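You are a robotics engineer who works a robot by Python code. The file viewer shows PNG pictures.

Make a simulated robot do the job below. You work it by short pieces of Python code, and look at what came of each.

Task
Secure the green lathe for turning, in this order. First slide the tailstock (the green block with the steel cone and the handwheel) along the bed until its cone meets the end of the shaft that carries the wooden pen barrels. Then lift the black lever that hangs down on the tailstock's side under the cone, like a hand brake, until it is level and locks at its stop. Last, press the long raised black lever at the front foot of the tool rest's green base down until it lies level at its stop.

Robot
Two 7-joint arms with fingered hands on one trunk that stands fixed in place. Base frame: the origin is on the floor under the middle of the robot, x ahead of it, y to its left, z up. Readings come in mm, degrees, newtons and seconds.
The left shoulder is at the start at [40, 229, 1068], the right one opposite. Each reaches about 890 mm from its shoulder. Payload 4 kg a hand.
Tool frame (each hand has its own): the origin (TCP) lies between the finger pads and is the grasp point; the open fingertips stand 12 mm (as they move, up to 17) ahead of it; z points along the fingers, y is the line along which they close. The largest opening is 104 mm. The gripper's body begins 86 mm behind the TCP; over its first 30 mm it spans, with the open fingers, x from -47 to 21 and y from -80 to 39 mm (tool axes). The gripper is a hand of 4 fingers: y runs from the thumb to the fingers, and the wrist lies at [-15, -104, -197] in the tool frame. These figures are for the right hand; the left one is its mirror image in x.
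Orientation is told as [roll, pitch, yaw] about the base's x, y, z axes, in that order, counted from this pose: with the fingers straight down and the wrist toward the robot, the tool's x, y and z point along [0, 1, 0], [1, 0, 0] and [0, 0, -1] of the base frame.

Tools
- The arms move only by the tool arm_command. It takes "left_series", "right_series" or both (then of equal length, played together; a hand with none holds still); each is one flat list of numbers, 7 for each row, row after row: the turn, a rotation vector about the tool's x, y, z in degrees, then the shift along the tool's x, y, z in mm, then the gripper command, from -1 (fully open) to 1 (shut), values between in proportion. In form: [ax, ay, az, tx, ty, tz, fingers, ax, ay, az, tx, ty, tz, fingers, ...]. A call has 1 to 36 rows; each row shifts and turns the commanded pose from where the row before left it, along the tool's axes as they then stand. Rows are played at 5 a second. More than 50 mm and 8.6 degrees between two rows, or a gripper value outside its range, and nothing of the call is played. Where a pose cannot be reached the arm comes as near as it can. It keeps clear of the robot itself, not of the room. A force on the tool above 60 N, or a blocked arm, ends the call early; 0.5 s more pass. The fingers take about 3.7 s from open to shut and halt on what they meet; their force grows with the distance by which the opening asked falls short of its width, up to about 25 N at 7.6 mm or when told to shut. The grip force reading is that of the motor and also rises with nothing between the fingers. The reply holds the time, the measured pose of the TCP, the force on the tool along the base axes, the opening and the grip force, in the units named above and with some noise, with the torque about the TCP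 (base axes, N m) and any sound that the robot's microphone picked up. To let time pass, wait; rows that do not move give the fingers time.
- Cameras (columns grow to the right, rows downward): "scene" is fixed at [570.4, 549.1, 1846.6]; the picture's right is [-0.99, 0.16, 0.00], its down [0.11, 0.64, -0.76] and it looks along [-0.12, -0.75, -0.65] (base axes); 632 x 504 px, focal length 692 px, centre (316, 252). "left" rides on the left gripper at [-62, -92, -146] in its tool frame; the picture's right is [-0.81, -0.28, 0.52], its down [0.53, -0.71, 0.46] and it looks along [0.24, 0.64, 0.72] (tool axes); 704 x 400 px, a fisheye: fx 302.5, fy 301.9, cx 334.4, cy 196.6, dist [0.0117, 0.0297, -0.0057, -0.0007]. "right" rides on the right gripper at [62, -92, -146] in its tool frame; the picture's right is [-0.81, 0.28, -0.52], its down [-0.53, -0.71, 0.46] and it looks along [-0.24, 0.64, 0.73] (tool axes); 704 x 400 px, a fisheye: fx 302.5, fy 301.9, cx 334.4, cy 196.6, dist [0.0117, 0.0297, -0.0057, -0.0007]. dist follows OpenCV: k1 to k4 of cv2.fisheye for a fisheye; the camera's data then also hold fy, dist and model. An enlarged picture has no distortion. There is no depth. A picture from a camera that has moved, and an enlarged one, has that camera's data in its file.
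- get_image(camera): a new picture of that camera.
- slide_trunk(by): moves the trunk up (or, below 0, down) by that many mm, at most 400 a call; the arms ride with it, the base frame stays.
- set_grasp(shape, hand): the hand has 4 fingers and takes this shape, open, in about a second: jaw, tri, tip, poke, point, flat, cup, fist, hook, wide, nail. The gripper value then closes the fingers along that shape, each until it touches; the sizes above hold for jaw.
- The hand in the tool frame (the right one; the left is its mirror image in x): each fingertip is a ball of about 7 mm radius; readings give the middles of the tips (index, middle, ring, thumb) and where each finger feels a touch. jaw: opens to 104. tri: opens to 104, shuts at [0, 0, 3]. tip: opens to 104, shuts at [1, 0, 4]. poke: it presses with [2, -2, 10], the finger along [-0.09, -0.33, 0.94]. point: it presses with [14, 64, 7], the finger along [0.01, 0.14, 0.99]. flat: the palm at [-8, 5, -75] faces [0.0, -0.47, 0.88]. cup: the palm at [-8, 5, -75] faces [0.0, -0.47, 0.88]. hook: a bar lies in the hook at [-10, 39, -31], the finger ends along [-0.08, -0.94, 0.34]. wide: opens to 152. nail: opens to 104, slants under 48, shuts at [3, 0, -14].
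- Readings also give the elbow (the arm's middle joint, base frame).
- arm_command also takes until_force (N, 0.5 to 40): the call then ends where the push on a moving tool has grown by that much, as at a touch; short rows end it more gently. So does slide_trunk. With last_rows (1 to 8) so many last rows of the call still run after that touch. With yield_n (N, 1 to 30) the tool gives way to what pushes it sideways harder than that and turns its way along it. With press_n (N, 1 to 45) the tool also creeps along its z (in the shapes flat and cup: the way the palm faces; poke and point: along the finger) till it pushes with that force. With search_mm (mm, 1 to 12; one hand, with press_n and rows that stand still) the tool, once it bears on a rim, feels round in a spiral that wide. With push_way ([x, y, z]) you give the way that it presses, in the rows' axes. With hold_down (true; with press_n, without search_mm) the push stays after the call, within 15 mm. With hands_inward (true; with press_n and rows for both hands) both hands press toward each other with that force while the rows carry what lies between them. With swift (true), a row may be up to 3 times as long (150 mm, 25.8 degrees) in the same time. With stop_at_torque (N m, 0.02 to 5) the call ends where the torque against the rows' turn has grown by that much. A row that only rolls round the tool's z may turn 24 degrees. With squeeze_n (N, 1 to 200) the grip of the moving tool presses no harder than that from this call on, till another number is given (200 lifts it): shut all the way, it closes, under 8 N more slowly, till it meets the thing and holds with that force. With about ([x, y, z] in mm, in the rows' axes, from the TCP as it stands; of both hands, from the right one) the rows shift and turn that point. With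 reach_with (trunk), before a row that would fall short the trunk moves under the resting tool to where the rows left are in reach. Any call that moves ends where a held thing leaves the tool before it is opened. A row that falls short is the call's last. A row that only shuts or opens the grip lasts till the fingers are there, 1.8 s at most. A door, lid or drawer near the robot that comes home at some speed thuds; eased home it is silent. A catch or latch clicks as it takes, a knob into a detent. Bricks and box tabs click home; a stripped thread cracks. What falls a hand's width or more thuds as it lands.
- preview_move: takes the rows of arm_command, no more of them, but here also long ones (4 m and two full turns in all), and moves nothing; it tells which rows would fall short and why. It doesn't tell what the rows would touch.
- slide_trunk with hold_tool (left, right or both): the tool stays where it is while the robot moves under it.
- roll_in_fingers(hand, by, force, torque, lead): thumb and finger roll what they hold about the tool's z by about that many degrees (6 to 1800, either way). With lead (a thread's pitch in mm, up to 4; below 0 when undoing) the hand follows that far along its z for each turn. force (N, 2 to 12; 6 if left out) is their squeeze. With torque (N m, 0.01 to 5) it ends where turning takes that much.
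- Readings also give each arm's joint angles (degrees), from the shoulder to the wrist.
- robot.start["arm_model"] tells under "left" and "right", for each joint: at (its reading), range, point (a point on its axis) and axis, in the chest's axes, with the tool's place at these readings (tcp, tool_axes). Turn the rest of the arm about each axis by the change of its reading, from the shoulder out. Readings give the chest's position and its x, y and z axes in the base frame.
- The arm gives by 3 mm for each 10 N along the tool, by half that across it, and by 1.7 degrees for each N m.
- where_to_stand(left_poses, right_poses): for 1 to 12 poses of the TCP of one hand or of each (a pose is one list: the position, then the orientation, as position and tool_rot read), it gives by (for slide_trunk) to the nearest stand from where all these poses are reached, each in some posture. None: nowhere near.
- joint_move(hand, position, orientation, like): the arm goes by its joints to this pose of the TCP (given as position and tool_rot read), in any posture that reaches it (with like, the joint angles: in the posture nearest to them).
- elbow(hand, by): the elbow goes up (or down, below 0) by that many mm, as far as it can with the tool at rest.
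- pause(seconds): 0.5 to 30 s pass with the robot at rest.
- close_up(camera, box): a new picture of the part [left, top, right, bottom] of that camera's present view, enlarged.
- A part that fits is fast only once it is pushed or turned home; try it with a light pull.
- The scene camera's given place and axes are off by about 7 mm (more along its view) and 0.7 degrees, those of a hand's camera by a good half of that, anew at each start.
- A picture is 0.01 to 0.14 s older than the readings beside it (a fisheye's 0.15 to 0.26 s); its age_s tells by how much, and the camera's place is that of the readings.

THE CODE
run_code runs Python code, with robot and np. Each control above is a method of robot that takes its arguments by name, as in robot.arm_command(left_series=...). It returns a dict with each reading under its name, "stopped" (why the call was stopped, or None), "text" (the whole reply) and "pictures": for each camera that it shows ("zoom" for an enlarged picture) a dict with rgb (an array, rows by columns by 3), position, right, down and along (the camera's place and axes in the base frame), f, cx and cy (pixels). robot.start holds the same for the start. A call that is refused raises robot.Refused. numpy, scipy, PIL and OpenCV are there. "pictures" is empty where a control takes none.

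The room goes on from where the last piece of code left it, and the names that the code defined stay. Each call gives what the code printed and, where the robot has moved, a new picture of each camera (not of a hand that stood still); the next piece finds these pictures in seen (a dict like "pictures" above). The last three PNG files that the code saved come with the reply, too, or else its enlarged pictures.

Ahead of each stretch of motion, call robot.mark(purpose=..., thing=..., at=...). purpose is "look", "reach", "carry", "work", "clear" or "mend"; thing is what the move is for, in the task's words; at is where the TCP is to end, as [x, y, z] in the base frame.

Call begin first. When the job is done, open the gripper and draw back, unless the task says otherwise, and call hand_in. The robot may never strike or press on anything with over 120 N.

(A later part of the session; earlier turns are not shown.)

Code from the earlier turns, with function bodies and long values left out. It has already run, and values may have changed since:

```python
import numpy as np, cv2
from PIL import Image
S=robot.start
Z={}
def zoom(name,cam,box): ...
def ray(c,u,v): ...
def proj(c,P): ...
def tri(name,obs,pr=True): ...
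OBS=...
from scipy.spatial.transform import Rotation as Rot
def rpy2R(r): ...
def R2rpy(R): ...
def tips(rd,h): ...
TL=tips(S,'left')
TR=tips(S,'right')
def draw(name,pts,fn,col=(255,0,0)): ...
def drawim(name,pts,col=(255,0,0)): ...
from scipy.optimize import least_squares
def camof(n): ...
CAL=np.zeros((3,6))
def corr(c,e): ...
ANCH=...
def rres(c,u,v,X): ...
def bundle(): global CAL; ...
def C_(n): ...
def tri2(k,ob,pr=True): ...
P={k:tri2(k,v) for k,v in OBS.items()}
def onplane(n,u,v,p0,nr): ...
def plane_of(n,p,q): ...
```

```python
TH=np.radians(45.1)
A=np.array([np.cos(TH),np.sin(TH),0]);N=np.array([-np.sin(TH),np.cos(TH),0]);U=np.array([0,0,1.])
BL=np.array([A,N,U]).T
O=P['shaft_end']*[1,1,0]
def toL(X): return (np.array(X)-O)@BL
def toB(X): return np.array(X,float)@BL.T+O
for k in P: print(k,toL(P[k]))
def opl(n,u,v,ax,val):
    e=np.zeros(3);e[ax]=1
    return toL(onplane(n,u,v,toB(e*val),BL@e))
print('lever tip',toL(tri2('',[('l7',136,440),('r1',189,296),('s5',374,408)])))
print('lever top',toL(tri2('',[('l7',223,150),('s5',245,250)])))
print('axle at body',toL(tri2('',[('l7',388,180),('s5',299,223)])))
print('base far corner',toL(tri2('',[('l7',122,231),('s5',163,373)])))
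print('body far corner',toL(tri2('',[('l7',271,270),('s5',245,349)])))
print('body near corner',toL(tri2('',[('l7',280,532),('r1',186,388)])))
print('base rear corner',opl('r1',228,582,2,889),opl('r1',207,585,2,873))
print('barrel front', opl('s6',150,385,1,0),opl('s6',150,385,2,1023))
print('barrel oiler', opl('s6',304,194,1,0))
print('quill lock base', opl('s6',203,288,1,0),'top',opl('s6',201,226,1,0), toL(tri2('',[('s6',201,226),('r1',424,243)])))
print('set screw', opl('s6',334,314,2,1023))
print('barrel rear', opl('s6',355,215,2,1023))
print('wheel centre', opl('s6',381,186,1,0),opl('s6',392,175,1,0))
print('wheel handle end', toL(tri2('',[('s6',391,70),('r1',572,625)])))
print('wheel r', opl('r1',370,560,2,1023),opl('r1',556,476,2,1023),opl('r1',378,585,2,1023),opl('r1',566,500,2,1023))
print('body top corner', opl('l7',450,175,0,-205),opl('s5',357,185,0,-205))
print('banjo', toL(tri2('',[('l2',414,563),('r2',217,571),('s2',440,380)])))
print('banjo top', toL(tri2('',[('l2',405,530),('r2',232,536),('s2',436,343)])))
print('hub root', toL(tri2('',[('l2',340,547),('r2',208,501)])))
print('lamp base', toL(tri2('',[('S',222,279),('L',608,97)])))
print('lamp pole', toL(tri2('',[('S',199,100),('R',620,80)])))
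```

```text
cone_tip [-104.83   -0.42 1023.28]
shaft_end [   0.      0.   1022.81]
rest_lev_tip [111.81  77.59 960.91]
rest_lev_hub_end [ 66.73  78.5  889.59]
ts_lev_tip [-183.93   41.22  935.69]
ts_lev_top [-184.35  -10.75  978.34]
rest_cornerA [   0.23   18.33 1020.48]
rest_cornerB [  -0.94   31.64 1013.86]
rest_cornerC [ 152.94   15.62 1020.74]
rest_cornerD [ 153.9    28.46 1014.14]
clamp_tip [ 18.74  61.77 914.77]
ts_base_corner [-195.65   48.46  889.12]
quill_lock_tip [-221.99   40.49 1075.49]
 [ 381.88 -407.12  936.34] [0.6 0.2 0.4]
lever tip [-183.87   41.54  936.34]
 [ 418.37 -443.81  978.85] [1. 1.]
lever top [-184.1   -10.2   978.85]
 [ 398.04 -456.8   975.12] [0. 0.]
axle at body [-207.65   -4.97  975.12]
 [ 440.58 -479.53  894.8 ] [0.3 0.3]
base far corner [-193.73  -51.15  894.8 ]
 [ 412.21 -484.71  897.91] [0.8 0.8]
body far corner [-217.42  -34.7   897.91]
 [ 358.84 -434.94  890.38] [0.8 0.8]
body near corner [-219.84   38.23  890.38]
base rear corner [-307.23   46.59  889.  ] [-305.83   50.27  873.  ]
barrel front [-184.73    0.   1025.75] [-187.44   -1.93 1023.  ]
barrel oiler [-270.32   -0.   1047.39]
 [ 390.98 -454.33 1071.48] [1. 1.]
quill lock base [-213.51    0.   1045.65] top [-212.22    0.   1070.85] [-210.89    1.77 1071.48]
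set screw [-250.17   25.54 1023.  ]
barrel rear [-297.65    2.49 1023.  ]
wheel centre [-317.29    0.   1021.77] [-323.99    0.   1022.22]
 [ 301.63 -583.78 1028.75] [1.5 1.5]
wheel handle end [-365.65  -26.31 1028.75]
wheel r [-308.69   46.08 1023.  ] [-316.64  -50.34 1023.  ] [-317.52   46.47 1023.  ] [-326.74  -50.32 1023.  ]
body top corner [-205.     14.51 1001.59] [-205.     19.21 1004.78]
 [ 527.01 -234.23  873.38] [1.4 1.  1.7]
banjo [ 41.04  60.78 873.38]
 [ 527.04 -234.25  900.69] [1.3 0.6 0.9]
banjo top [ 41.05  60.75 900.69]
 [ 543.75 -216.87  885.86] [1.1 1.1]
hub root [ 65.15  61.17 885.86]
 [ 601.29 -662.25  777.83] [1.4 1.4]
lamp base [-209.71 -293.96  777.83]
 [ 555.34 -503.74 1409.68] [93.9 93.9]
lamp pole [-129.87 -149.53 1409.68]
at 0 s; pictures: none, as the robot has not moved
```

```python
zoom('s7','scene',[150,0,350,160])
zoom('rw','right',[0,0,704,400])
zoom('r7','right',[235,310,345,400])
# pole: intersect scene rays with the plane seen from the left camera
for (u,v) in [(218,250),(209,180),(201,110),(197,60),(194,5)]:
    Nn,dd=plane_of('l1',(570,262),(700,8))
    o,d=ray(C_('S'),u,v);X=o+d*(dd-Nn@o)/(Nn@d);print(X,toL(X),proj(C_('l1'),X),proj(C_('R'),X))
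print('bench edge',opl('L',450,249,2,770),opl('L',600,276,2,770),opl('S',340,420,2,770),opl('S',400,346,2,770),opl('R',200,282,2,770))
print('foot bolt',toL(tri2('',[('s3',358,383),('l1',679,415)])))
```

```text
s7 {'position': [570.4, 549.1, 1846.6], 'right': [-0.9865, 0.1635, 0.0], 'down': [0.1061, 0.6399, -0.7611], 'along': [-0.1245, -0.7508, -0.6486], 'f': 2180.9, 'cx': 523.9, 'cy': 793.8, 'age_s': 0.109, 'rgb': None} (504, 632, 3)
rw {'position': [186.9, -294.2, 1418.7], 'right': [0.2741, -0.8101, 0.5182], 'down': [-0.7134, -0.5327, -0.4553], 'along': [0.6449, -0.245, -0.7239], 'f': 164.1, 'cx': 351.9, 'cy': 351.9, 'age_s': 0.19, 'rgb': None} (704, 704, 3)
r7 {'position': [186.9, -294.2, 1418.7], 'right': [0.2741, -0.8101, 0.5182], 'down': [-0.7134, -0.5327, -0.4553], 'along': [0.6449, -0.245, -0.7239], 'f': 1598.2, 'cx': 638.2, 'cy': -617.0, 'age_s': 0.19, 'rgb': None} (704, 704, 3)
[ 602.63 -669.95  860.45] [-214.23 -300.35  860.45] [576.74 248.83] [384.76 259.19]
[ 602.85 -666.32 1051.11] [-211.5  -297.94 1051.11] [623.6  157.27] [438.23 229.7 ]
[ 601.08 -659.96 1214.93] [-208.24 -292.2  1214.93] [717.71 -26.6 ] [498.11 193.16]
[ 596.83 -650.73 1319.45] [-204.7  -282.67 1319.45] [ 880.67 -345.01] [542.59 162.64]
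[ 590.28 -637.7  1423.04] [-200.09 -268.83 1423.04] [ 1747.31 -2038.28] [591.31 125.77]
bench edge [111.65 139.99 770.  ] [-194.56  134.32  770.  ] [-46.26 144.9  770.  ] [-274.05  142.56  770.  ] [-124.5   136.26  770.  ]
 [ 229.09 -488.09  788.13] [1.5 1.5]
foot bolt [-349.07   92.62  788.13]
at 0 s; pictures: 022_zoom.png, 023_zoom.png, 024_zoom.png
```

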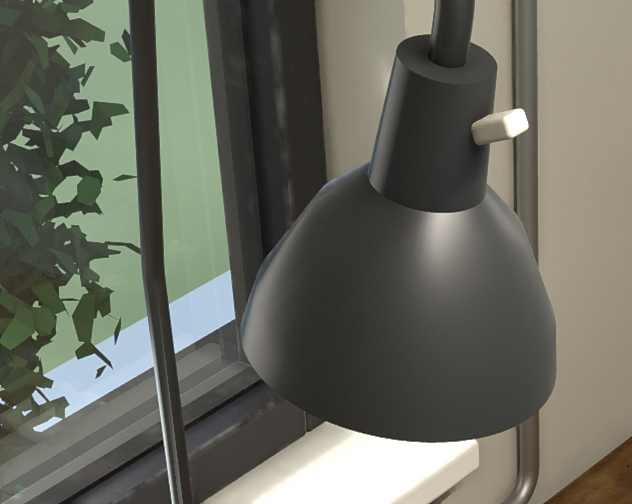

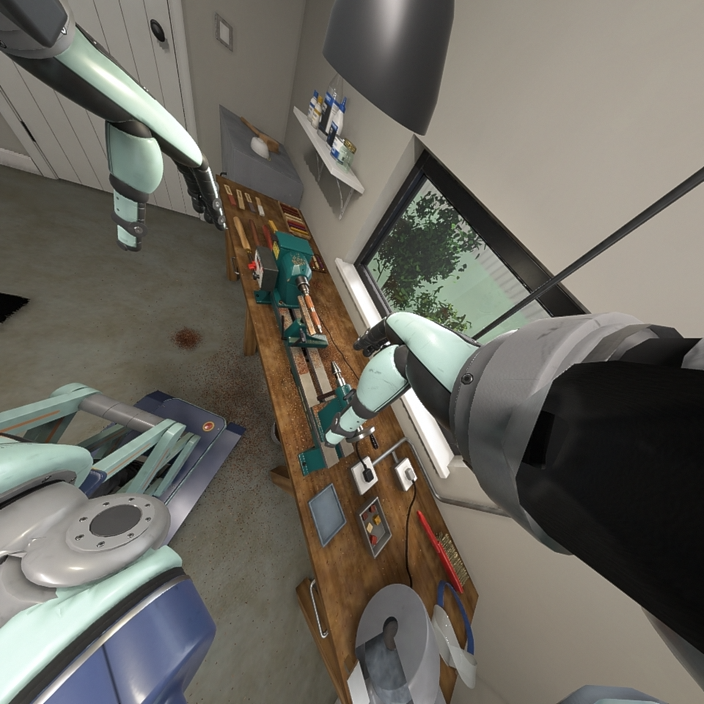

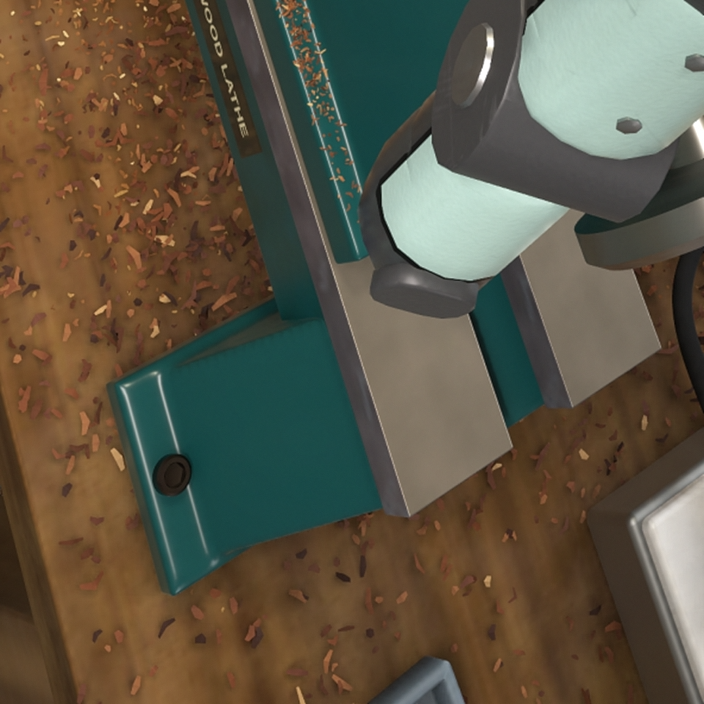

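```python
LAMP=tri2('lamp',[('s7',400,355),('rw',372,100)]);print(toL(LAMP), 158/2181*np.linalg.norm(LAMP-Z['S']['position']))
print('bed end',opl('r7',408,516,2,873),opl('r7',512,445,2,873),opl('r7',660,348,2,873))
print('base rear',opl('r7',362,257,2,890),opl('r7',336,262,2,873))
print('body rear edge',opl('s6',385,280,1,20),opl('s6',408,395,1,30), opl('s6',385,280,0,-295),opl('s6',408,395,0,-295))
print('plug',toL(tri2('',[('s6',415,305),('R',361,393)])))
print('grey thing',toL(tri2('',[('S',455,165),('rw',392,640)])))
# kinematic model
AM=S['arm_model']
def fk(h,q,chest=None,cax=None):
    m=AM[h];R=np.eye(3);t=np.zeros(3);pts=[];axs=[]
    for i in range(7):
        p=np.array(m['point'][i]);ax=np.array(m['axis'][i]);ax/=np.linalg.norm(ax)
        pts.append(R@p+t);axs.append(R@ax)
        Ri=Rot.from_rotvec(ax*np.radians(q[i]-m['at'][i])).as_matrix()
        t=t+R@(p-Ri@p);R=R@Ri
    tcp=R@np.array(m['tcp'])+t;T=R@np.array(m['tool_axes']).T
    c=np.array(S['chest position'] if chest is None else chest);Cx=np.array(S['chest axes'] if cax is None else cax).T
    return Cx@tcp+c,Cx@T,np.array(pts)@Cx.T+c,np.array(axs)@Cx.T
for h in ('left','right'):
    p,T,pts,_=fk(h,S[h+'_joint angles']);print(p,R2rpy(T),S[h+'_position'],pts[3],S[h+'_elbow'],pts[5],(pts[5]-p)@T)
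```

```text
lamp [ 499.75 -211.75 1436.04] [2.6 2.6]
[  37.72   95.96 1436.04] 62.84046146402046
bed end [-379.87   52.46  873.  ] [-379.42   13.35  873.  ] [-379.76  -49.09  873.  ]
base rear [-306.45   48.16  890.  ] [-306.01   49.99  873.  ]
body rear edge [-289.53   20.   1008.97] [-290.9    30.    963.82] [-295.     16.66 1003.95] [-295.     27.54  959.85]
 [ 263.03 -710.71  827.74] [5.5 5.5]
plug [-482.81  -88.57  827.74]
 [  29.14 -734.4   977.66] [14.4 14.4]
grey thing [-664.69   60.39  977.66]
[ 360.26  -74.84 1230.71] [ 0.11 -0.78  0.04] [377.3, -75.2, 1226.3] [ 268.47  240.56 1327.99] [267.2, 242.0, 1331.1] [ 253.13  -60.27 1426.49] [  15.03 -104.45 -197.2 ]
[ 261.51 -356.66 1277.22] [-0.   -0.8   0.04] [278.1, -357.7, 1271.7] [ -45.06 -501.48 1263.55] [-47.0, -500.1, 1263.0] [ 154.31 -371.69 1472.98] [ -14.96 -104.47 -197.24]
at 0 s; pictures: none, as the robot has not moved
```

```python
zoom('s8','scene',[400,80,560,300])
im=Z['rw']['rgb'][440:704,260:524]
Image.fromarray(im).resize((792,792),Image.LANCZOS).save('a.png')
Image.fromarray(Z['s8']['rgb']).save('b.png')
```

```text
s8 {'position': [570.4, 549.1, 1846.6], 'right': [-0.9865, 0.1635, 0.0], 'down': [0.1061, 0.6399, -0.7611], 'along': [-0.1245, -0.7508, -0.6486], 'f': 1586.1, 'cx': -59.7, 'cy': 394.0, 'age_s': 0.109, 'rgb': None} (504, 632, 3)
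at 0 s; pictures: a.png, b.png
```

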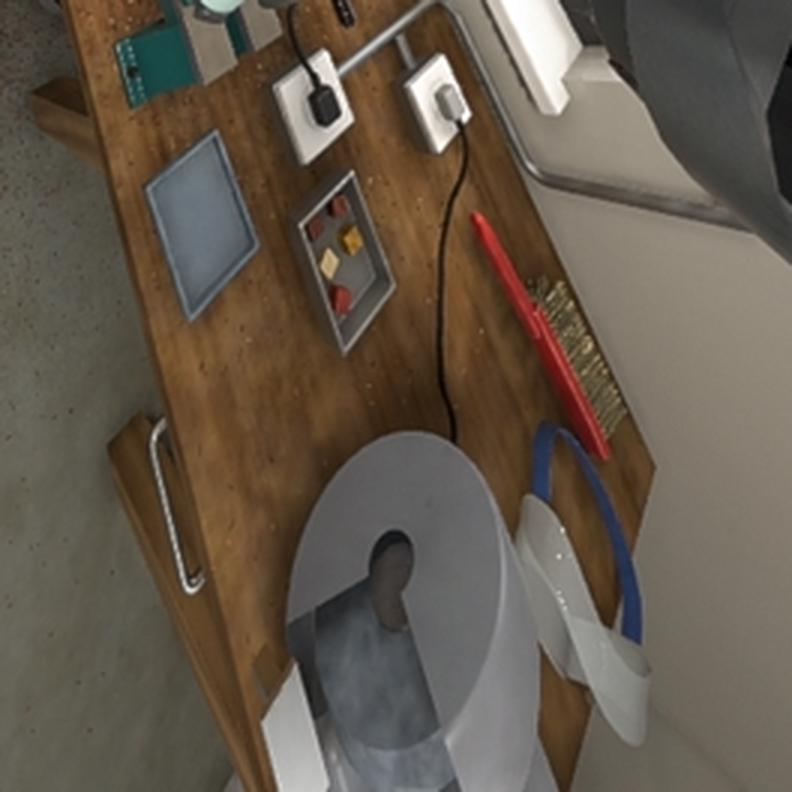

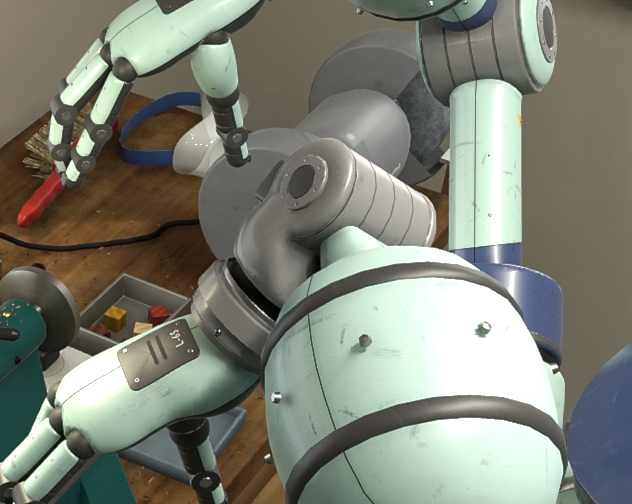

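```python
RC=Rot.from_euler('y',0.79,degrees=True).as_matrix()
def fkc(h,q,dz=0):
    p,T,pts,ax=fk(h,q,np.array(S['chest position'])+[0.0133*dz,0,dz])
    return RC@p,RC@T,pts@RC.T,ax@RC.T
def ik(h,q,p,T,dz=0,it=40,ns=0.02):
    q=np.array(q,float);rg=np.array(AM[h]['range']);mid=rg.mean(1);hw=(rg[:,1]-rg[:,0])/2
    for k in range(it):
        pp,TT,pts,ax=fkc(h,q,dz)
        e=np.r_[(p-pp)/300,Rot.from_matrix(T@TT.T).as_rotvec()]
        J=np.vstack([np.cross(ax,pp-pts).T/300,ax.T])
        Ji=J.T@np.linalg.inv(J@J.T+1e-4*np.eye(6))
        g=-((q-mid)/hw)**5*ns*(k<5)
        dq=Ji@e+(np.eye(7)-Ji@J)@g
        q=np.clip(q+np.degrees(np.clip(dq,-.2,.2)),rg[:,0],rg[:,1])
        if k>=5 and np.linalg.norm(e)<1e-4: break
    return q,np.linalg.norm(e[:3])*300,np.degrees(np.linalg.norm(e[3:]))
def orient(phi,tilt,roll):
    # right hand: tool z turned phi from -n toward +a, tilt down; roll 0 = pad down, 90 = pad to the left, 180 = pad up
    ph,t,r=np.radians([phi,tilt,roll])
    z=np.cos(t)*(np.sin(ph)*A-np.cos(ph)*N)-np.sin(t)*U
    y0=U-(U@z)*z;y0/=np.linalg.norm(y0)
    y=Rot.from_rotvec(z*r).apply(y0)
    return np.array([np.cross(y,z),y,z]).T
TIP=np.array([14,63,0.])
def pose_tip(l,T): return toB(l)-T@TIP,T
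from scipy.spatial.transform import Slerp
def track(h,q,poses,dz=0,n=15):
    p0,T0,_,_=fkc(h,q,dz)
    for (p,T) in poses:
        sl=Slerp([0,1],Rot.from_matrix([T0,T]));w=0
        for s in np.linspace(0,1,n+1)[1:]:
            q,e1,e2=ik(h,q,p0+(p-p0)*s,sl(s).as_matrix(),dz);w=max(w,e1)
        _,_,pts,_=fkc(h,q,dz)
        print(np.round(q),'err',round(w,1),'elbow',np.round(pts[3]),'wrist',np.round(pts[5]),'turn',round(np.degrees(Rot.from_matrix(T@T0.T).magnitude())))
        p0,T0=p,T
    return q
q0=S['right_joint angles']
for dz in (0,150):
  for pu,li in [((75,15,90),(25,5,170)),((60,15,100),(25,5,150)),((60,15,90),(25,10,100))]:
    print(dz,pu,li)
    track('right',q0,[pose_tip([-330,20,935],orient(*pu)),pose_tip([-195,15,935],orient(*pu)),pose_tip([-200,100,935],orient(*pu)),pose_tip([-79,25,915],orient(*li)),pose_tip([-79,35,960],orient(*li)),pose_tip([-79,120,960],orient(*li)),pose_tip([100,65,960],orient(0,20,50)),pose_tip([140,65,900],orient(0,20,20))],dz)
```

```text
0 (75, 15, 90) (25, 5, 170)
[  95.  147. -116.  143.  151.   -6.   -3.] err 69.5 elbow [-217. -439. 1033.] wrist [  89. -475.  962.] turn 93
[  75.  125. -115.  144.  139.   41.   14.] err 94.2 elbow [-118. -526. 1105.] wrist [ 139. -443.  940.] turn 0
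[  57.  139. -123.  144.  111.   47.   28.] err 199.7 elbow [-158. -473. 1189.] wrist [  27. -452.  932.] turn 0
[ 31. -18.   8. 144. 141. 115. -28.] err 291.0 elbow [ 247. -127.  799.] wrist [ 317. -228. 1091.] turn 100
[ 42. -23.  10. 144. 129. 115. -39.] err 16.8 elbow [287. -99. 846.] wrist [ 309. -224. 1137.] turn 0
[ 34. -23. -10. 144. 113. 115. -39.] err 46.4 elbow [254. -89. 822.] wrist [ 298. -150. 1130.] turn 0
[ 30. -16. -31.  83.  80. 104. -72.] err 33.0 elbow [ 238. -121.  795.] wrist [480.  50. 905.] turn 117
[ 21.  -9. -36.  83.  79.  91. -86.] err 0.0 elbow [ 194. -158.  759.] wrist [443.  31. 810.] turn 30
0 (60, 15, 100) (25, 5, 150)
[  87.  147. -115.  144.  -10.  -28.  172.] err 84.8 elbow [-219. -440. 1072.] wrist [  78. -470.  966.] turn 108
[ 112.  131. -136.  144.   -8.  -67.  162.] err 203.9 elbow [-132. -504.  971.] wrist [ 171. -420.  929.] turn 0
[  77.  147. -127.  144.  -28.  -52.  172.] err 321.6 elbow [-217. -437. 1115.] wrist [  35. -448.  924.] turn 0
[  24.   -8.   -7.  141.  -48. -113.  152.] err 434.1 elbow [ 216. -176.  767.] wrist [ 331. -179. 1062.] turn 66
[  32.  -20.   -4.  141.  -59. -111.  138.] err 0.0 elbow [ 247. -109.  806.] wrist [ 324. -172. 1107.] turn 0
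[  25.  -23.  -23.  144.  -75. -115.  138.] err 17.0 elbow [208. -83. 794.] wrist [ 283. -101. 1102.] turn 0
[  30.  -15.  -31.   83.  -99. -104.  108.] err 0.2 elbow [ 239. -123.  795.] wrist [480.  50. 905.] turn 98
[ 22.  -7. -38.  83. -99. -93.  94.] err 0.0 elbow [ 200. -166.  760.] wrist [443.  31. 810.] turn 30
0 (60, 15, 90) (25, 10, 100)
[  93.  147. -123.  144.  -28.  -24.  172.] err 73.1 elbow [-219. -438. 1040.] wrist [  81. -457.  939.] turn 102
[ 115.  132. -145.  144.  -23.  -61.  158.] err 163.3 elbow [-135. -496.  957.] wrist [ 163. -401.  901.] turn 0
[  81.  147. -144.  144.  -52.  -51.  172.] err 279.8 elbow [-224. -432. 1093.] wrist [   8. -406.  879.] turn 0
[  15.   12.  -30.  131.  -65. -109.  138.] err 299.9 elbow [ 166. -283.  745.] wrist [ 343. -119.  950.] turn 39
[ 14.  -5. -22. 134. -74. -98. 123.] err 0.0 elbow [ 162. -188.  741.] wrist [ 336. -112.  995.] turn 0
[  6. -12. -36. 138. -90. -98. 123.] err 0.0 elbow [ 109. -137.  739.] wrist [276. -52. 995.] turn 0
[  29.  -17.  -29.   83. -101. -102.  108.] err 0.0 elbow [ 234. -115.  795.] wrist [480.  50. 905.] turn 50
[ 22.  -8. -37.  83. -99. -92.  94.] err 0.0 elbow [ 198. -163.  760.] wrist [443.  31. 810.] turn 30
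150 (75, 15, 90) (25, 5, 170)
[ 112.  147. -140.  125.  164.  -14.  -43.] err 64.0 elbow [-191. -433. 1094.] wrist [  98. -496.  981.] turn 93
[ 122.  147. -147.  136.  133.   17.  -15.] err 95.1 elbow [-166. -430. 1049.] wrist [ 148. -429. 1005.] turn 0
[ 108.  147. -147.  144.  100.   28.    8.] err 140.6 elbow [-201. -430. 1111.] wrist [ 101. -397. 1020.] turn 0
[ 169.  147. -147.  144.  164.  115.   41.] err 362.2 elbow [  29. -430.  938.] wrist [ 253. -397. 1160.] turn 100
[ 170.  147. -147.  144.  164.  115.   28.] err 360.9 elbow [  32. -430.  938.] wrist [ 254. -397. 1162.] turn 0
[ 170.  147. -147.  144.  164.  115.   26.] err 374.3 elbow [  32. -430.  938.] wrist [ 254. -397. 1162.] turn 0
[ 106.  -12. -147.   13. -164. -104. -172.] err 448.1 elbow [ 388. -144. 1280.] wrist [ 690.  -57. 1323.] turn 117
[ 106.  -12. -147.   13. -164. -104. -172.] err 369.2 elbow [ 388. -144. 1280.] wrist [ 690.  -57. 1323.] turn 30
150 (60, 15, 100) (25, 5, 150)
[ 109.  147. -147.  138.  -43.  -19.  172.] err 70.9 elbow [-198. -430. 1104.] wrist [ 101. -420.  999.] turn 108
[ 128.  147. -147.  144.  -36.  -49.  158.] err 177.6 elbow [-148. -430. 1028.] wrist [ 166. -397. 1046.] turn 0
[ 113.  147. -147.  144.  -54.  -55.  168.] err 231.9 elbow [-191. -430. 1089.] wrist [ 117. -397. 1024.] turn 0
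[ 103.   39. -138.  134. -146.   99.  109.] err 447.3 elbow [ 337. -432. 1253.] wrist [ 331. -179. 1062.] turn 66
[ 104.   44. -130.  138. -142.  105.  104.] err 0.0 elbow [ 322. -449. 1261.] wrist [ 324. -172. 1107.] turn 0
[ 101.   28. -128.  144. -130.  115.  123.] err 2.7 elbow [ 373. -369. 1258.] wrist [ 267. -111. 1106.] turn 0
[  84.  -16. -147.   63. -109.  115.   20.] err 36.5 elbow [ 380. -117. 1155.] wrist [476.  71. 918.] turn 98
[  68.  -14. -147.   53. -139.  115.  -12.] err 43.8 elbow [ 354. -130. 1068.] wrist [442.  46. 819.] turn 30
150 (60, 15, 90) (25, 10, 100)
[ 118.  147. -147.  134.  -61.   -3.  172.] err 105.5 elbow [-178. -430. 1067.] wrist [ 130. -436.  992.] turn 102
[ 126.  147. -147.  144.  -54.  -45.  163.] err 200.2 elbow [-155. -430. 1036.] wrist [ 160. -397. 1042.] turn 0
[ 113.  147. -147.  144.  -71.  -54.  170.] err 240.8 elbow [-191. -430. 1089.] wrist [ 118. -397. 1024.] turn 0
[   3.  -23. -147.    8. -164. -115.   24.] err 600.6 elbow [ 46. -79. 906.] wrist [ 44.  53. 618.] turn 39
[   3.  -23. -147.    8. -164. -115.   24.] err 619.0 elbow [ 46. -79. 906.] wrist [ 44.  53. 618.] turn 0
[   3.  -23. -147.    8. -164. -115.   24.] err 612.5 elbow [ 46. -79. 906.] wrist [ 44.  53. 618.] turn 0
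[   9.  -23.  -90.    8. -141. -115.   24.] err 561.0 elbow [102. -66. 916.] wrist [143.  72. 633.] turn 50
[   9.  -23.  -90.    8. -141. -115.   24.] err 426.4 elbow [102. -66. 916.] wrist [143.  72. 633.] turn 30
at 0 s; pictures: none, as the robot has not moved
```

```python
TIPL=np.array([-14,63,0.])
def pose_tipL(l,T): return toB(l)-T@TIPL,T
print('right top grasp')
for dz in (0,100):
  for tl in (90,75):
    Tg=orient(0,tl-0.01,0)
    track('right',q0,[(toB([-258,0,1120]),Tg),(toB([-258,0,1023]),Tg),(toB([-153,0,1023]),Tg),(toB([-153,0,1120]),Tg)],dz)
ql=S['left_joint angles']
for dz in (0,100):
  for li,pr in [((-25,5,-170),(0,25,-10)),((-25,5,170),(0,20,50)),((-30,10,-100),(0,25,-10)),((-25,5,-135),(-20,20,-60)),((20,5,170),(0,20,50)),((20,5,135),(0,20,50))]:
    print(dz,li,pr)
    track('left',ql,[pose_tipL([-79,150,1000],orient(li[0],li[1]+20,li[2]*.7)),pose_tipL([-79,25,915],orient(*li)),pose_tipL([-79,35,960],orient(*li)),pose_tipL([-60,120,960],orient(*li)),pose_tipL([100,65,960],orient(*pr)),pose_tipL([140,65,900],orient(*pr))],dz)
```

```text
.0 elbow [ 377.  129. 1144.] wrist [ 344. -186. 1136.] turn 0
[ 106.   -1.  -89.  111. -119.   57.   52.] err 0.0 elbow [ 387.  191. 1158.] wrist [ 297. -112. 1136.] turn 0
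[ 122.  -23. -147.  108. -164.   91.    9.] err 45.3 elbow [ 333.   79. 1208.] wrist [359. -50. 920.] turn 154
[ 112.  -23. -147.  102. -164.   91.   11.] err 34.7 elbow [ 354.   79. 1157.] wrist [359. -66. 875.] turn 0
0 (-25, 5, 170) (0, 20, 50)
[113.   4. -98.  86. -30.  43.  34.] err 0.0 elbow [ 376.  221. 1195.] wrist [ 457.  -85. 1180.] turn 172
[ 120.  -15. -115.   83.  -68.   17.   29.] err 0.0 elbow [ 346.  115. 1216.] wrist [ 406. -174. 1101.] turn 55
[ 119.  -10. -105.   84.  -74.   27.   32.] err 0.0 elbow [ 354.  139. 1217.] wrist [ 399. -167. 1146.] turn 0
[ 123.    1. -106.  106.  -92.   25.   54.] err 0.0 elbow [ 351.  208. 1246.] wrist [ 352.  -93. 1146.] turn 0
[ 62.  22. -70.  91. -42.  10.  60.] err 0.0 elbow [348. 332. 917.] wrist [517.  66. 947.] turn 127
[ 52.  20. -60.  81. -41.  23.  49.] err 0.0 elbow [323. 319. 869.] wrist [546.  94. 887.] turn 0
0 (-30, 10, -100) (0, 25, -10)
[ 114.  -14. -107.  128. -160.   90.   -1.] err 0.0 elbow [ 359.  116. 1189.] wrist [ 181.  -89. 1025.] turn 60
[ 101.  -23. -116.   96. -164.   75.   30.] err 30.8 elbow [ 359.   69. 1107.] wrist [ 270. -193.  953.] turn 36
[ 105.  -23. -110.  100. -162.   76.   26.] err 27.8 elbow [ 355.   70. 1131.] wrist [ 246. -194.  995.] turn 0
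[ 110.  -18. -111.  120. -161.   87.   35.] err 0.0 elbow [ 359.   94. 1164.] wrist [ 199. -121.  995.] turn 0
[ 122.  -23. -147.  108. -164.   91.    9.] err 76.9 elbow [ 333.   79. 1208.] wrist [359. -50. 920.] turn 86
[ 112.  -23. -147.  102. -164.   91.   11.] err 34.7 elbow [ 354.   79. 1157.] wrist [359. -66. 875.] turn 0
0 (-25, 5, -135) (-20, 20, -60)
[ 124.  -21. -100.  120. -135.   88.   23.] err 0.0 elbow [ 319.   78. 1232.] wrist [ 156. -140. 1069.] turn 69
[ 101.  -21. -103.   94. -146.   66.   42.] err 0.0 elbow [ 361.   76. 1116.] wrist [ 273. -216. 1030.] turn 45
[ 107.  -20.  -99.   96. -140.   68.   41.] err 0.0 elbow [ 358.   85. 1150.] wrist [ 265. -209. 1075.] turn 0
[ 111.  -12.  -99.  117. -141.   76.   51.] err 0.0 elbow [ 366.  126. 1177.] wrist [ 219. -135. 1075.] turn 0
[ 127.  -23. -147.  111. -164.   80.   44.] err 60.1 elbow [ 321.   79. 1230.] wrist [356. -41. 939.] turn 75
[ 116.  -23. -147.  106. -164.   82.   46.] err 49.0 elbow [ 347.   79. 1177.] wrist [352. -56. 891.] turn 0
0 (20, 5, 170) (0, 20, 50)
[ 151.   -5. -121.  112. -129.    8. -172.] err 0.0 elbow [ 236.  172. 1357.] wrist [ 314.  -80. 1180.] turn 150
[ 170.  -23. -137.   90. -164.   -3. -144.] err 232.1 elbow [ 134.   75. 1367.] wrist [ 349. -135. 1267.] turn 55
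[ 170.  -23. -136.   88. -164.   -9. -143.] err 229.0 elbow [ 134.   75. 1367.] wrist [ 350. -141. 1281.] turn 0
[ 170.  -23. -130.  103. -164.   -4. -144.] err 178.2 elbow [ 132.   73. 1367.] wrist [ 305. -135. 1201.] turn 0
[  70.   24.  -81.   91. -163.   -8. -172.] err 61.3 elbow [362. 342. 955.] wrist [517.  66. 947.] turn 117
[  66.   24.  -83.   81. -164.  -19. -172.] err 0.8 elbow [353. 342. 934.] wrist [546.  94. 887.] turn 0
0 (20, 5, 135) (0, 20, 50)
[ 123.    8. -106.  123. -153.   37. -156.] err 0.0 elbow [ 352.  249. 1243.] wrist [ 302.  -39. 1121.] turn 130
[ 137.  -23. -126.   93. -151.   24. -172.] err 24.2 elbow [ 282.   72. 1276.] wrist [ 353. -169. 1082.] turn 45
[ 145.  -23. -125.   95. -146.   19. -172.] err 22.9 elbow [ 250.   71. 1306.] wrist [ 337. -169. 1119.] turn 0
[ 149.  -13. -122.  116. -154.   29. -166.] err 0.0 elbow [ 244.  124. 1338.] wrist [ 288.  -98. 1116.] turn 0
[  70.   24.  -81.   91. -163.   -8. -172.] err 8.5 elbow [362. 342. 955.] wrist [517.  66. 947.] turn 84
[  66.   24.  -83.   81. -164.  -19. -172.] err 0.8 elbow [353. 342. 934.] wrist [546.  94. 887.] turn 0
100 (-25, 5, -170) (0, 25, -10)
[ 112.  -23. -103.  114. -131.   84.   36.] err 5.2 elbow [ 344.   67. 1273.] wrist [ 178. -165. 1135.] turn 80
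[  86.  -13.  -98.   87. -134.   49.   44.] err 0.0 elbow [ 384.  119. 1133.] wrist [ 351. -193. 1091.] turn 55
[  90.  -12.  -94.   91. -130.   53.   43.] err 0.0 elbow [ 388.  127. 1160.] wrist [ 344. -186. 1136.] turn 0
[  90.   -2.  -95.  112. -136.   60.   53.] err 0.0 elbow [ 401.  186. 1160.] wrist [ 297. -112. 1136.] turn 0
[ 104.  -23. -147.   98. -164.   94.    6.] err 49.1 elbow [ 366.   79. 1214.] wrist [350. -75. 938.] turn 154
[  94.  -23. -147.   89. -164.   92.    8.] err 32.3 elbow [ 369.   79. 1160.] wrist [350. -93. 895.] turn 0
100 (-25, 5, 170) (0, 20, 50)
[ 103.    4. -102.   90.  -38.   35.   33.] err 0.0 elbow [ 396.  221. 1236.] wrist [ 457.  -85. 1180.] turn 172
[ 121.  -23. -133.   83.  -69.   -2.   40.] err 27.8 elbow [ 335.   74. 1304.] wrist [ 420. -161. 1110.] turn 55
[ 124.  -21. -127.   86.  -66.    3.   35.] err 22.4 elbow [ 329.   85. 1326.] wrist [ 399. -167. 1146.] turn 0
[ 140.  -20. -134.  108.  -45.  -15.   24.] err 0.0 elbow [ 279.   90. 1394.] wrist [ 352.  -93. 1146.] turn 0
[ 50.  19. -66.  83. -28.  18.  34.] err 0.0 elbow [318. 312. 956.] wrist [517.  66. 947.] turn 127
[ 45.  15. -60.  69. -27.  31.  26.] err 0.0 elbow [304. 294. 934.] wrist [546.  94. 887.] turn 0
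100 (-30, 10, -100) (0, 25, -10)
[ 111.  -23. -124.  123. -164.   92.   15.] err 31.2 elbow [ 352.   71. 1258.] wrist [ 195.  -84. 1031.] turn 60
[  93.  -23. -130.   90. -164.   76.   42.] err 120.0 elbow [ 366.   73. 1157.] wrist [ 307. -160.  951.] turn 36
[  97.  -23. -124.   95. -164.   77.   38.] err 117.2 elbow [ 365.   71. 1187.] wrist [ 285. -171.  999.] turn 0
[ 104.  -23. -127.  114. -164.   89.   47.] err 74.2 elbow [ 362.   72. 1219.] wrist [ 222. -111. 1000.] turn 0
[ 104.  -23. -147.   98. -164.   94.    6.] err 102.1 elbow [ 366.   79. 1214.] wrist [350. -75. 938.] turn 86
[  94.  -23. -147.   89. -164.   92.    8.] err 32.3 elbow [ 369.   79. 1160.] wrist [350. -93. 895.] turn 0
100 (-25, 5, -135) (-20, 20, -60)
[  99.  -23. -110.  118. -155.   99.   19.] err 7.8 elbow [ 362.   68. 1201.] wrist [ 161. -139. 1070.] turn 69
[  83.  -22. -108.   89. -161.   67.   41.] err 0.8 elbow [ 363.   75. 1117.] wrist [ 273. -216. 1030.] turn 45
[  90.  -21. -105.   94. -155.   70.   42.] err 0.0 elbow [ 369.   79. 1158.] wrist [ 265. -209. 1075.] turn 0
[  95.  -15. -108.  114. -157.   80.   52.] err 0.0 elbow [ 383.  114. 1180.] wrist [ 219. -135. 1075.] turn 0
[ 108.  -23. -147.  102. -164.   86.   41.] err 68.7 elbow [ 362.   79. 1235.] wrist [343. -64. 953.] turn 75
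[  98.  -23. -147.   94. -164.   84.   44.] err 41.4 elbow [ 369.   79. 1183.] wrist [342. -82. 911.] turn 0
100 (20, 5, 170) (0, 20, 50)
[ 129.   -5. -117.  116. -145.   27. -172.] err 0.0 elbow [ 335.  175. 1368.] wrist [ 314.  -80. 1180.] turn 150
[ 156.  -23. -137.   93. -135.   16. -172.] err 266.8 elbow [ 208.   75. 1439.] wrist [ 385. -130. 1274.] turn 55
[ 168.  -23. -133.   95. -135.    8. -172.] err 265.7 elbow [ 144.   74. 1465.] wrist [ 338. -138. 1331.] turn 0
[ 170.  -23. -126.  109. -136.   16. -172.] err 247.1 elbow [ 133.   72. 1467.] wrist [ 279. -130. 1271.] turn 0
[  58.   21.  -79.   83. -164.  -16. -172.] err 123.3 elbow [340. 325. 993.] wrist [518.  66. 947.] turn 117
[  56.   19.  -81.   69. -164.  -29. -172.] err 4.5 elbow [336. 313. 981.] wrist [546.  95. 887.] turn 0
100 (20, 5, 135) (0, 20, 50)
[  98.    9. -104.  124. -164.   47. -168.] err 2.4 elbow [ 401.  251. 1202.] wrist [ 302.  -39. 1121.] turn 130
[ 119.  -23. -129.   92. -161.   35. -172.] err 45.4 elbow [ 338.   73. 1297.] wrist [ 367. -160. 1084.] turn 45
[ 127.  -23. -127.   96. -157.   32. -172.] err 44.1 elbow [ 315.   72. 1337.] wrist [ 348. -162. 1126.] turn 0
[ 131.  -18. -125.  116. -163.   44. -167.] err 18.8 elbow [ 312.   99. 1363.] wrist [ 288.  -98. 1116.] turn 0
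[  58.   21.  -79.   83. -164.  -16. -172.] err 37.2 elbow [340. 325. 993.] wrist [518.  66. 947.] turn 84
[  56.   19.  -81.   69. -164.  -29. -172.] err 4.5 elbow [336. 313. 981.] wrist [546.  95. 887.] turn 0
at 0 s; pictures: none, as the robot has not moved
```

```python
from scipy.interpolate import CubicSpline, PchipInterpolator
from scipy.spatial.transform import RotationSpline
LAST=S
CMD={h:[np.array(S[h+'_position'],float),rpy2R(S[h+'_tool_rot'])] for h in ('left','right')}
GR={'left':-1.0,'right':-1.0}
def sync(h,rd=None):
    rd=rd or LAST;CMD[h]=[np.array(rd[h+'_position'],float),rpy2R(rd[h+'_tool_rot'])]
def path(h,wps,n=None,vmax=35,wmax=7.5,ease=True,ref=np.zeros(3)):
    W=[tuple(CMD[h])]+list(wps)
    ps=np.array([p+T@ref for p,T in W]);Rs=Rot.from_matrix([T for p,T in W])
    d=[max(np.linalg.norm(ps[i+1]-ps[i])/vmax,np.degrees((Rs[i].inv()*Rs[i+1]).magnitude())/wmax,1e-3) for i in range(len(W)-1)]
    t=np.r_[0,np.cumsum(d)]
    f=PchipInterpolator(t,ps);g=Slerp(t,Rs)
    if n is None: n=int(np.ceil(t[-1]))+(3 if ease else 0)
    w=np.ones(n)
    if ease and n>=5: w[0]=w[-1]=.3;w[1]=w[-2]=.7
    s=np.minimum(np.cumsum(w)/w.sum()*t[-1],t[-1])
    return [(f(x)-g(x).as_matrix()@ref,g(x).as_matrix()) for x in s]
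def rows(h,poses,grip=None):
    p,T=CMD[h];out=[]
    gs=np.full(len(poses),GR[h]) if grip is None else np.broadcast_to(grip,(len(poses),))
    for (p2,T2),g in zip(poses,gs):
        out+=list(np.degrees(Rot.from_matrix(T.T@T2).as_rotvec()))+list(T.T@(p2-p))+[g];p,T=p2,T2
    return [float(x) for x in out]
def show(r,hs):
    print('clock',r['clock'],'stopped',r['stopped'])
    for h in hs:
        if h+'_position' not in r: continue
        print(h,'L',toL(r[h+'_position']),'cmdL',toL(CMD[h][0]),'rot',r[h+'_tool_rot'],'F(a,n,z)',np.array(r[h+'_contact_force'])@BL)
    print(r['text'])
def go(left=None,right=None,gl=None,gr=None,prev=False,**kw):
    global LAST
    a={};mv={'left':(left,gl),'right':(right,gr)}
    for h,(ps,g) in mv.items():
        if ps is not None: a[h+'_series']=rows(h,ps,g)
    if prev:
        r=robot.preview_move(**a);print(r['text']);return r
    r=robot.arm_command(**a,**kw);LAST={**LAST,**r}
    for h,(ps,g) in mv.items():
        if ps is None: continue
        if g is not None: GR[h]=float(np.atleast_1d(g)[-1])
        if r['stopped']: sync(h)
        else: CMD[h]=[ps[-1][0].copy(),ps[-1][1].copy()]
    show(r,[h for h in mv if mv[h][0] is not None]);return r
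def gv(w): return 1-2*w/104
Tg=orient(7,89.999,0);print(R2rpy(Tg))
pp=path('right',[(toB([-250,35,1185]),orient(14,89.999,0)),(toB([-258,0,1110]),Tg)])
print(len(pp));print(np.array([toL(p) for p,T in pp]))
r=go(right=pp+[(toB([-258,0,1023]),Tg),(toB([-200,0,1023]),Tg),(toB([-135,0,1023]),Tg),(toB([-153,0,1120]),Tg)],prev=True);print(r.keys())
```

```text
[ -0.   -0.  -37.9]
10
[[-224.25  141.3  1268.18]
 [-228.99  121.99 1259.02]
 [-235.22   96.56 1243.83]
 [-240.76   73.77 1226.52]
 [-245.57   53.75 1207.51]
 [-249.62   36.63 1187.2 ]
 [-253.     22.09 1164.57]
 [-255.84    9.75 1138.42]
 [-257.43    2.63 1118.69]
 [-258.      0.   1110.  ]]
every row is in reach
right fingertips at the last pose, as now bent (base frame): [[481.0, -445.0, 1118.0], [472.0, -459.0, 1117.0], [461.0, -472.0, 1121.0], [385.0, -377.0, 1119.0]]
dict_keys(['stopped', 'text', 'every row is in reach', 'right fingertips at the last pose, as now bent (base frame)', 'pictures'])
at 0 s; pictures: scene
```

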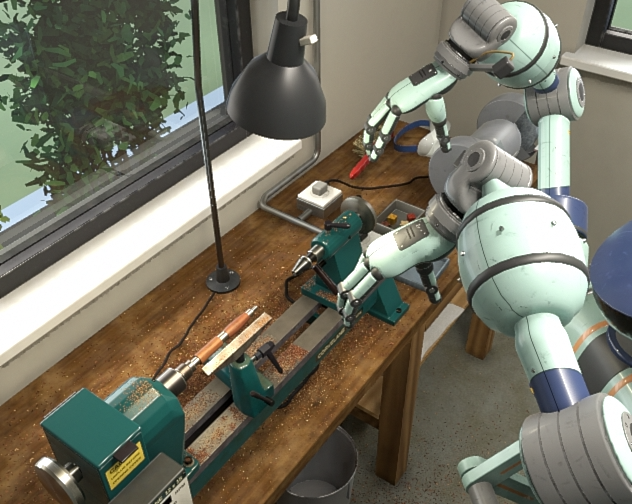

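```python
robot.mark(purpose='reach',thing='tailstock',at=toB([-258,0,1024]).tolist())
r=go(right=pp,gr=np.linspace(-1,gv(80),len(pp)+1)[1:])
zoom('s9','scene',[290,150,410,290])
zoom('r8','right',[170,130,420,399])
```

```text
clock 3.1 stopped None
right L [-257.52    0.73 1109.6 ] cmdL [-258.    0. 1110.] rot [0.2, 0.0, -37.8] F(a,n,z) [ 0.49 -0.21  0.9 ]
clock: 3.1
left_position: [376.8, -73.7, 1225.5]
left_tool_rot: [0.1, 0.0, 0.1]
left_contact_force: [0.9, 0.4, 0.6]
left_wrist_torque: [0.0, -0.04, 0.0]
left_width: 103.5
left_finger_force: 0.1
left_shape: jaw
left_fingertips: [[-5.8, 58.2, 2.7], [10.7, 58.6, 4.3], [27.8, 60.0, -0.2], [-0.6, -58.8, 1.9]]
left_joint angles: [137.3, 6.9, -75.7, 90.8, -79.9, 105.3, -93.5]
left_elbow: [269.8, 241.0, 1326.9]
right_position: [358.8, -488.1, 1109.6]
right_tool_rot: [0.2, 0.0, -37.8]
right_contact_force: [0.5, 0.2, 0.9]
right_wrist_torque: [0.01, 0.03, -0.02]
right_width: 81.0
right_finger_force: 0.1
right_shape: jaw
right_fingertips: [[6.2, 46.5, 3.6], [-10.9, 47.9, 3.8], [-27.6, 48.2, -0.5], [0.0, -47.3, 2.6]]
right_joint angles: [38.7, 117.6, -7.9, 120.4, 94.4, -85.9, 58.7]
right_elbow: [-36.9, -533.7, 1211.1]
right joints allow a turn about the tool's z of: [130.0, -100.0]
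trunk travel left (down, up): [-273.0, 234.0]
chest position: [14.2, 0.0, 1068.2]
chest axes: [[0.9999, 0.0002, -0.0132], [-0.0002, 1.0, 0.0], [0.0132, 0.0, 0.9999]]
s9 {'position': [570.4, 549.1, 1846.6], 'right': [-0.9865, 0.1635, 0.0], 'down': [0.1061, 0.6399, -0.7611], 'along': [-0.1245, -0.7508, -0.6486], 'f': 2492.5, 'cx': 193.6, 'cy': 367.2, 'age_s': 0.091, 'rgb': None} (504, 632, 3)
r8 {'position': [324.3, -382.4, 1258.2], 'right': [-0.2819, -0.8089, 0.5159], 'down': [-0.8891, 0.018, -0.4575], 'along': [0.3608, -0.5876, -0.7242], 'f': 627.1, 'cx': 467.7, 'cy': 155.0, 'age_s': 0.205, 'rgb': None} (704, 704, 3)
at 3 s; pictures: scene, right, 029_zoom.png, 030_zoom.png
```

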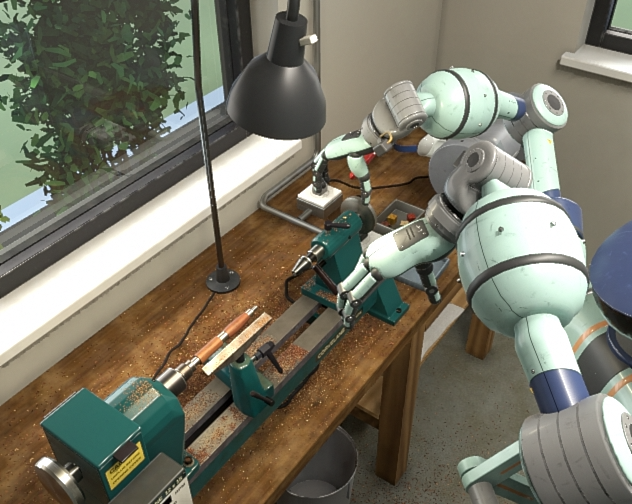

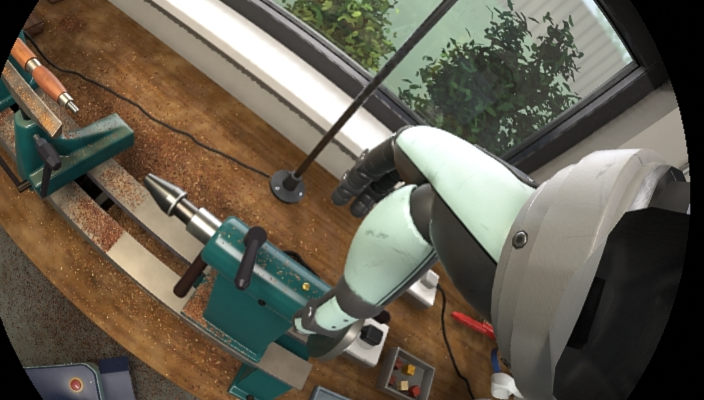

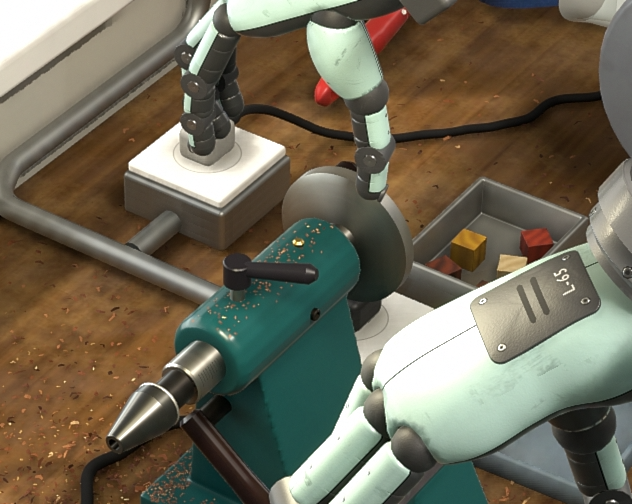

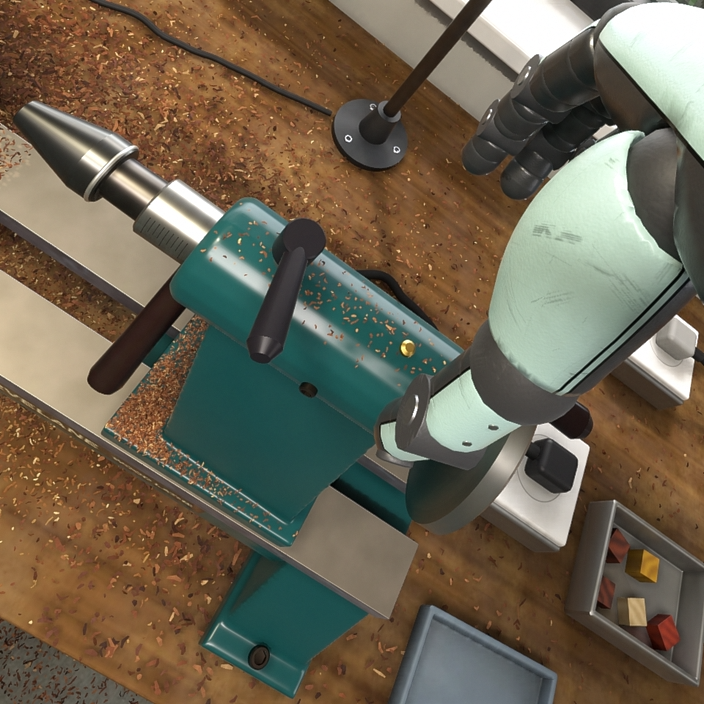

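```python
zoom('r9','right',[135,160,275,330])
OBS['cone_tip'].append(('r8',23,112))
OBS['quill_lock_tip'].append(('r8',263,350))
OBS['ts_lev_tip']=[('l7',136,440),('r1',189,296),('s5',374,408),('r8',101,383)]
OBS['ts_base_corner'].append(('r8',105,431))
OBS['oiler']=[('s6',304,194),('r8',407,348)]
OBS['setscrew']=[('s6',334,314),('r8',308,390)]
OBS['qlock_top']=[('s6',201,226),('r1',424,243),('r8',303,240)]
OBS['bed_end1']=[('r7',408,516),('r8',389,618)]
OBS['bed_end2']=[('r7',512,445),('r8',417,545)]
OBS['foot_bolt']=[('r7',173,474),('r8',259,658),('s3',358,381)]
OBS['lampscrew1']=[('l4',433,151),('r8',348,138)]
OBS['lampscrew2']=[('l4',661,67),('r8',396,149)]
T2=tips(LAST,'right')
ANCH+= [('s9',373,185,T2[3],1.5),('s9',201,142,T2[0],1.5)]
bundle()
P={k:tri2(k,v) for k,v in OBS.items()}
for k in P: print(k,toL(P[k]))
```

```text
r9 {'position': [324.3, -382.4, 1258.2], 'right': [-0.2819, -0.8089, 0.5159], 'down': [-0.8891, 0.018, -0.4575], 'along': [0.3608, -0.5876, -0.7242], 'f': 1016.6, 'cx': 871.4, 'cy': 143.4, 'age_s': 0.205, 'rgb': None} (704, 704, 3)
[[-7.32 -5.92  0.52  0.5  -0.06  0.17]
 [-3.49 -0.19  3.33 -0.26  0.67  0.21]
 [ 1.88 -0.58 -8.74 -0.05 -0.12  0.38]] 21.7773629463704
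s3 0.7; s3 0.4; s4 0.2; s4 0.9; r4 3.2; r5 0.9; r5 1.1; l5 1.8; l6 1.0; l6 0.4; r3 0.6; r3 0.6; r3 0.5; r6 0.8; s9 2.3; s9 1.4; 
cone_tip [ 465.81 -382.23 1021.27] [0.5 0.4 0.2 0.4]
shaft_end [ 539.98 -307.88 1020.53] [0.1 0.2 0.1]
rest_lev_tip [ 564.02 -173.8   958.45] [0.3 0.3 0.2]
rest_lev_hub_end [ 531.16 -205.22  886.64] [0.  0.6 0.6]
ts_lev_tip [ 379.16 -408.46  934.1 ] [0.6 0.2 1.2 1.1]
ts_lev_top [ 416.66 -447.8   974.55] [1.3 1.3]
rest_cornerA [ 527.14 -294.64 1018.29] [0.5 0.5 0.3]
rest_cornerB [ 516.85 -285.99 1011.71] [0.2 0.2 0.1]
rest_cornerC [ 637.28 -188.71 1018.18] [0.2 0.5 0.3]
rest_cornerD [ 628.84 -178.91 1011.62] [0.5 0.2 0.4]
clamp_tip [ 509.06 -251.    911.98] [0.1 0.2 0.2]
ts_base_corner [ 364.25 -411.62  889.05] [0.8 0.7 1.3]
quill_lock_tip [ 354.23 -436.86 1072.98] [0.3 0.3 0.4]
oiler [ 348.73 -498.94 1045.4 ] [0.1 0.1]
setscrew [ 344.95 -466.93 1020.84] [0.3 0.3]
qlock_top [ 389.25 -457.21 1068.42] [0.9 1.3 0.9]
bed_end1 [ 230.36 -542.01  868.84] [0.7 0.7]
bed_end2 [ 258.19 -567.91  871.52] [0.1 0.1]
foot_bolt [ 223.59 -492.17  782.57] [0.2 0.2 0.2]
lampscrew1 [ 588.97 -642.29  770.91] [0.3 0.3]
lampscrew2 [ 574.62 -690.5   772.96] [0.4 0.4]
cone_tip [-106.99   -0.34 1021.27]
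shaft_end [  -1.98   -0.4  1020.53]
rest_lev_tip [109.97  77.22 958.45]
rest_lev_hub_end [ 64.51  78.32 886.64]
ts_lev_tip [-186.74   42.53  934.1 ]
ts_lev_top [-188.14  -11.81  974.55]
rest_cornerA [  -1.66   18.04 1018.29]
rest_cornerB [  -2.8    31.44 1011.71]
rest_cornerC [ 151.12   14.81 1018.18]
rest_cornerD [ 152.1    27.7  1011.62]
clamp_tip [ 16.49  61.66 911.98]
ts_base_corner [-199.5    50.86  889.05]
quill_lock_tip [-224.46   40.13 1072.98]
oiler [-272.3     0.22 1045.4 ]
setscrew [-252.31   25.48 1020.84]
qlock_top [-214.15    0.97 1068.42]
bed_end1 [-386.37   53.66  868.84]
bed_end2 [-385.07   15.66  871.52]
foot_bolt [-355.84   93.64  782.57]
lampscrew1 [-204.27 -271.14  770.91]
lampscrew2 [-248.55 -295.02  772.96]
at 3 s; pictures: 032_zoom.png
```

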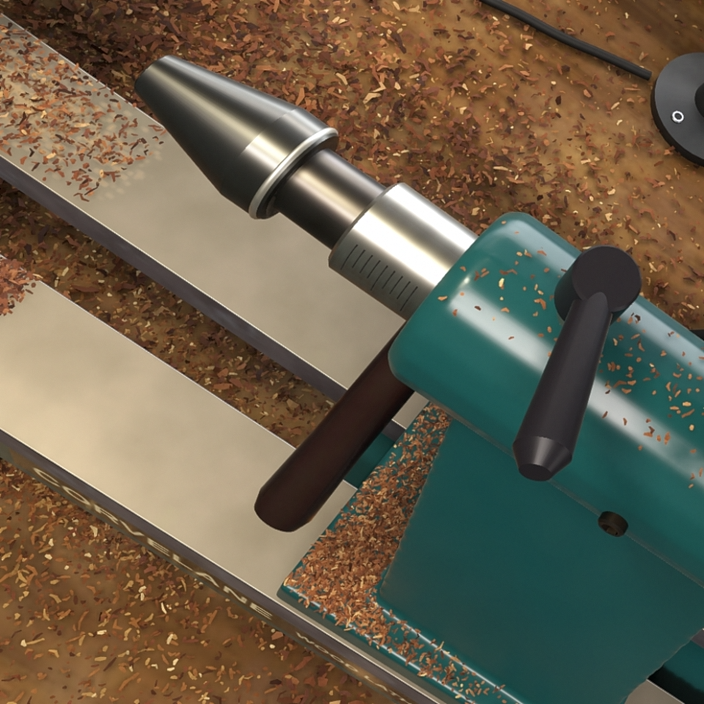

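```python
G=toB([-261,0,1022])
pp=path('right',[(G,Tg)],n=7)
r=go(right=pp+[pp[-1]],gr=list(np.linspace(gv(80),gv(62),8)[1:])+[1.0])
zoom('s10','scene',[290,180,400,290])
```

```text
clock 6.7 stopped None
right L [-261.13    2.22 1022.5 ] cmdL [-261.    0. 1022.] rot [0.2, 0.1, -37.8] F(a,n,z) [ 0.42 -0.14  0.  ]
clock: 6.7
left_position: [377.1, -73.8, 1225.4]
left_tool_rot: [0.1, 0.1, 0.1]
left_contact_force: [0.1, -0.5, 0.0]
left_wrist_torque: [-0.05, 0.01, 0.01]
left_width: 103.5
left_finger_force: 0.0
left_shape: jaw
left_fingertips: [[-5.8, 58.2, 2.7], [10.7, 58.6, 4.3], [27.8, 60.0, -0.2], [-0.6, -58.8, 1.9]]
left_joint angles: [137.3, 6.9, -75.7, 90.8, -79.9, 105.3, -93.5]
left_elbow: [269.8, 241.0, 1326.9]
right_position: [355.2, -489.6, 1022.5]
right_tool_rot: [0.2, 0.1, -37.8]
right_contact_force: [0.4, 0.2, 0.0]
right_wrist_torque: [0.05, 0.05, 0.1]
right_width: 40.2
right_finger_force: 24.6
right_shape: jaw
right_fingertips: [[5.5, 32.2, 4.2], [-11.2, 29.8, 4.7], [-27.7, 27.7, 0.4], [1.6, -26.0, 3.2]]
right_touch: [[5.7, 27.7, 4.1], [-11.6, 25.2, 4.1], [-26.8, 23.2, 0.4], [0.0, -21.8, 3.9]]
right_joint angles: [47.1, 118.2, -28.5, 130.4, 85.4, -75.6, 64.8]
right_elbow: [-51.3, -538.9, 1189.5]
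right joints allow a turn about the tool's z of: [140.0, -130.0]
trunk travel left (down, up): [-273.0, 234.0]
chest position: [14.4, 0.0, 1068.2]
chest axes: [[0.9999, 0.0001, -0.0134], [-0.0001, 1.0, 0.0001], [0.0134, -0.0001, 0.9999]]
s10 {'position': [570.4, 549.1, 1846.6], 'right': [-0.9865, 0.1635, 0.0], 'down': [0.1061, 0.6399, -0.7611], 'along': [-0.1245, -0.7508, -0.6486], 'f': 3172.3, 'cx': 183.1, 'cy': 329.9, 'age_s': 0.075, 'rgb': None} (504, 632, 3)
at 7 s; pictures: scene, right, 034_zoom.png
```

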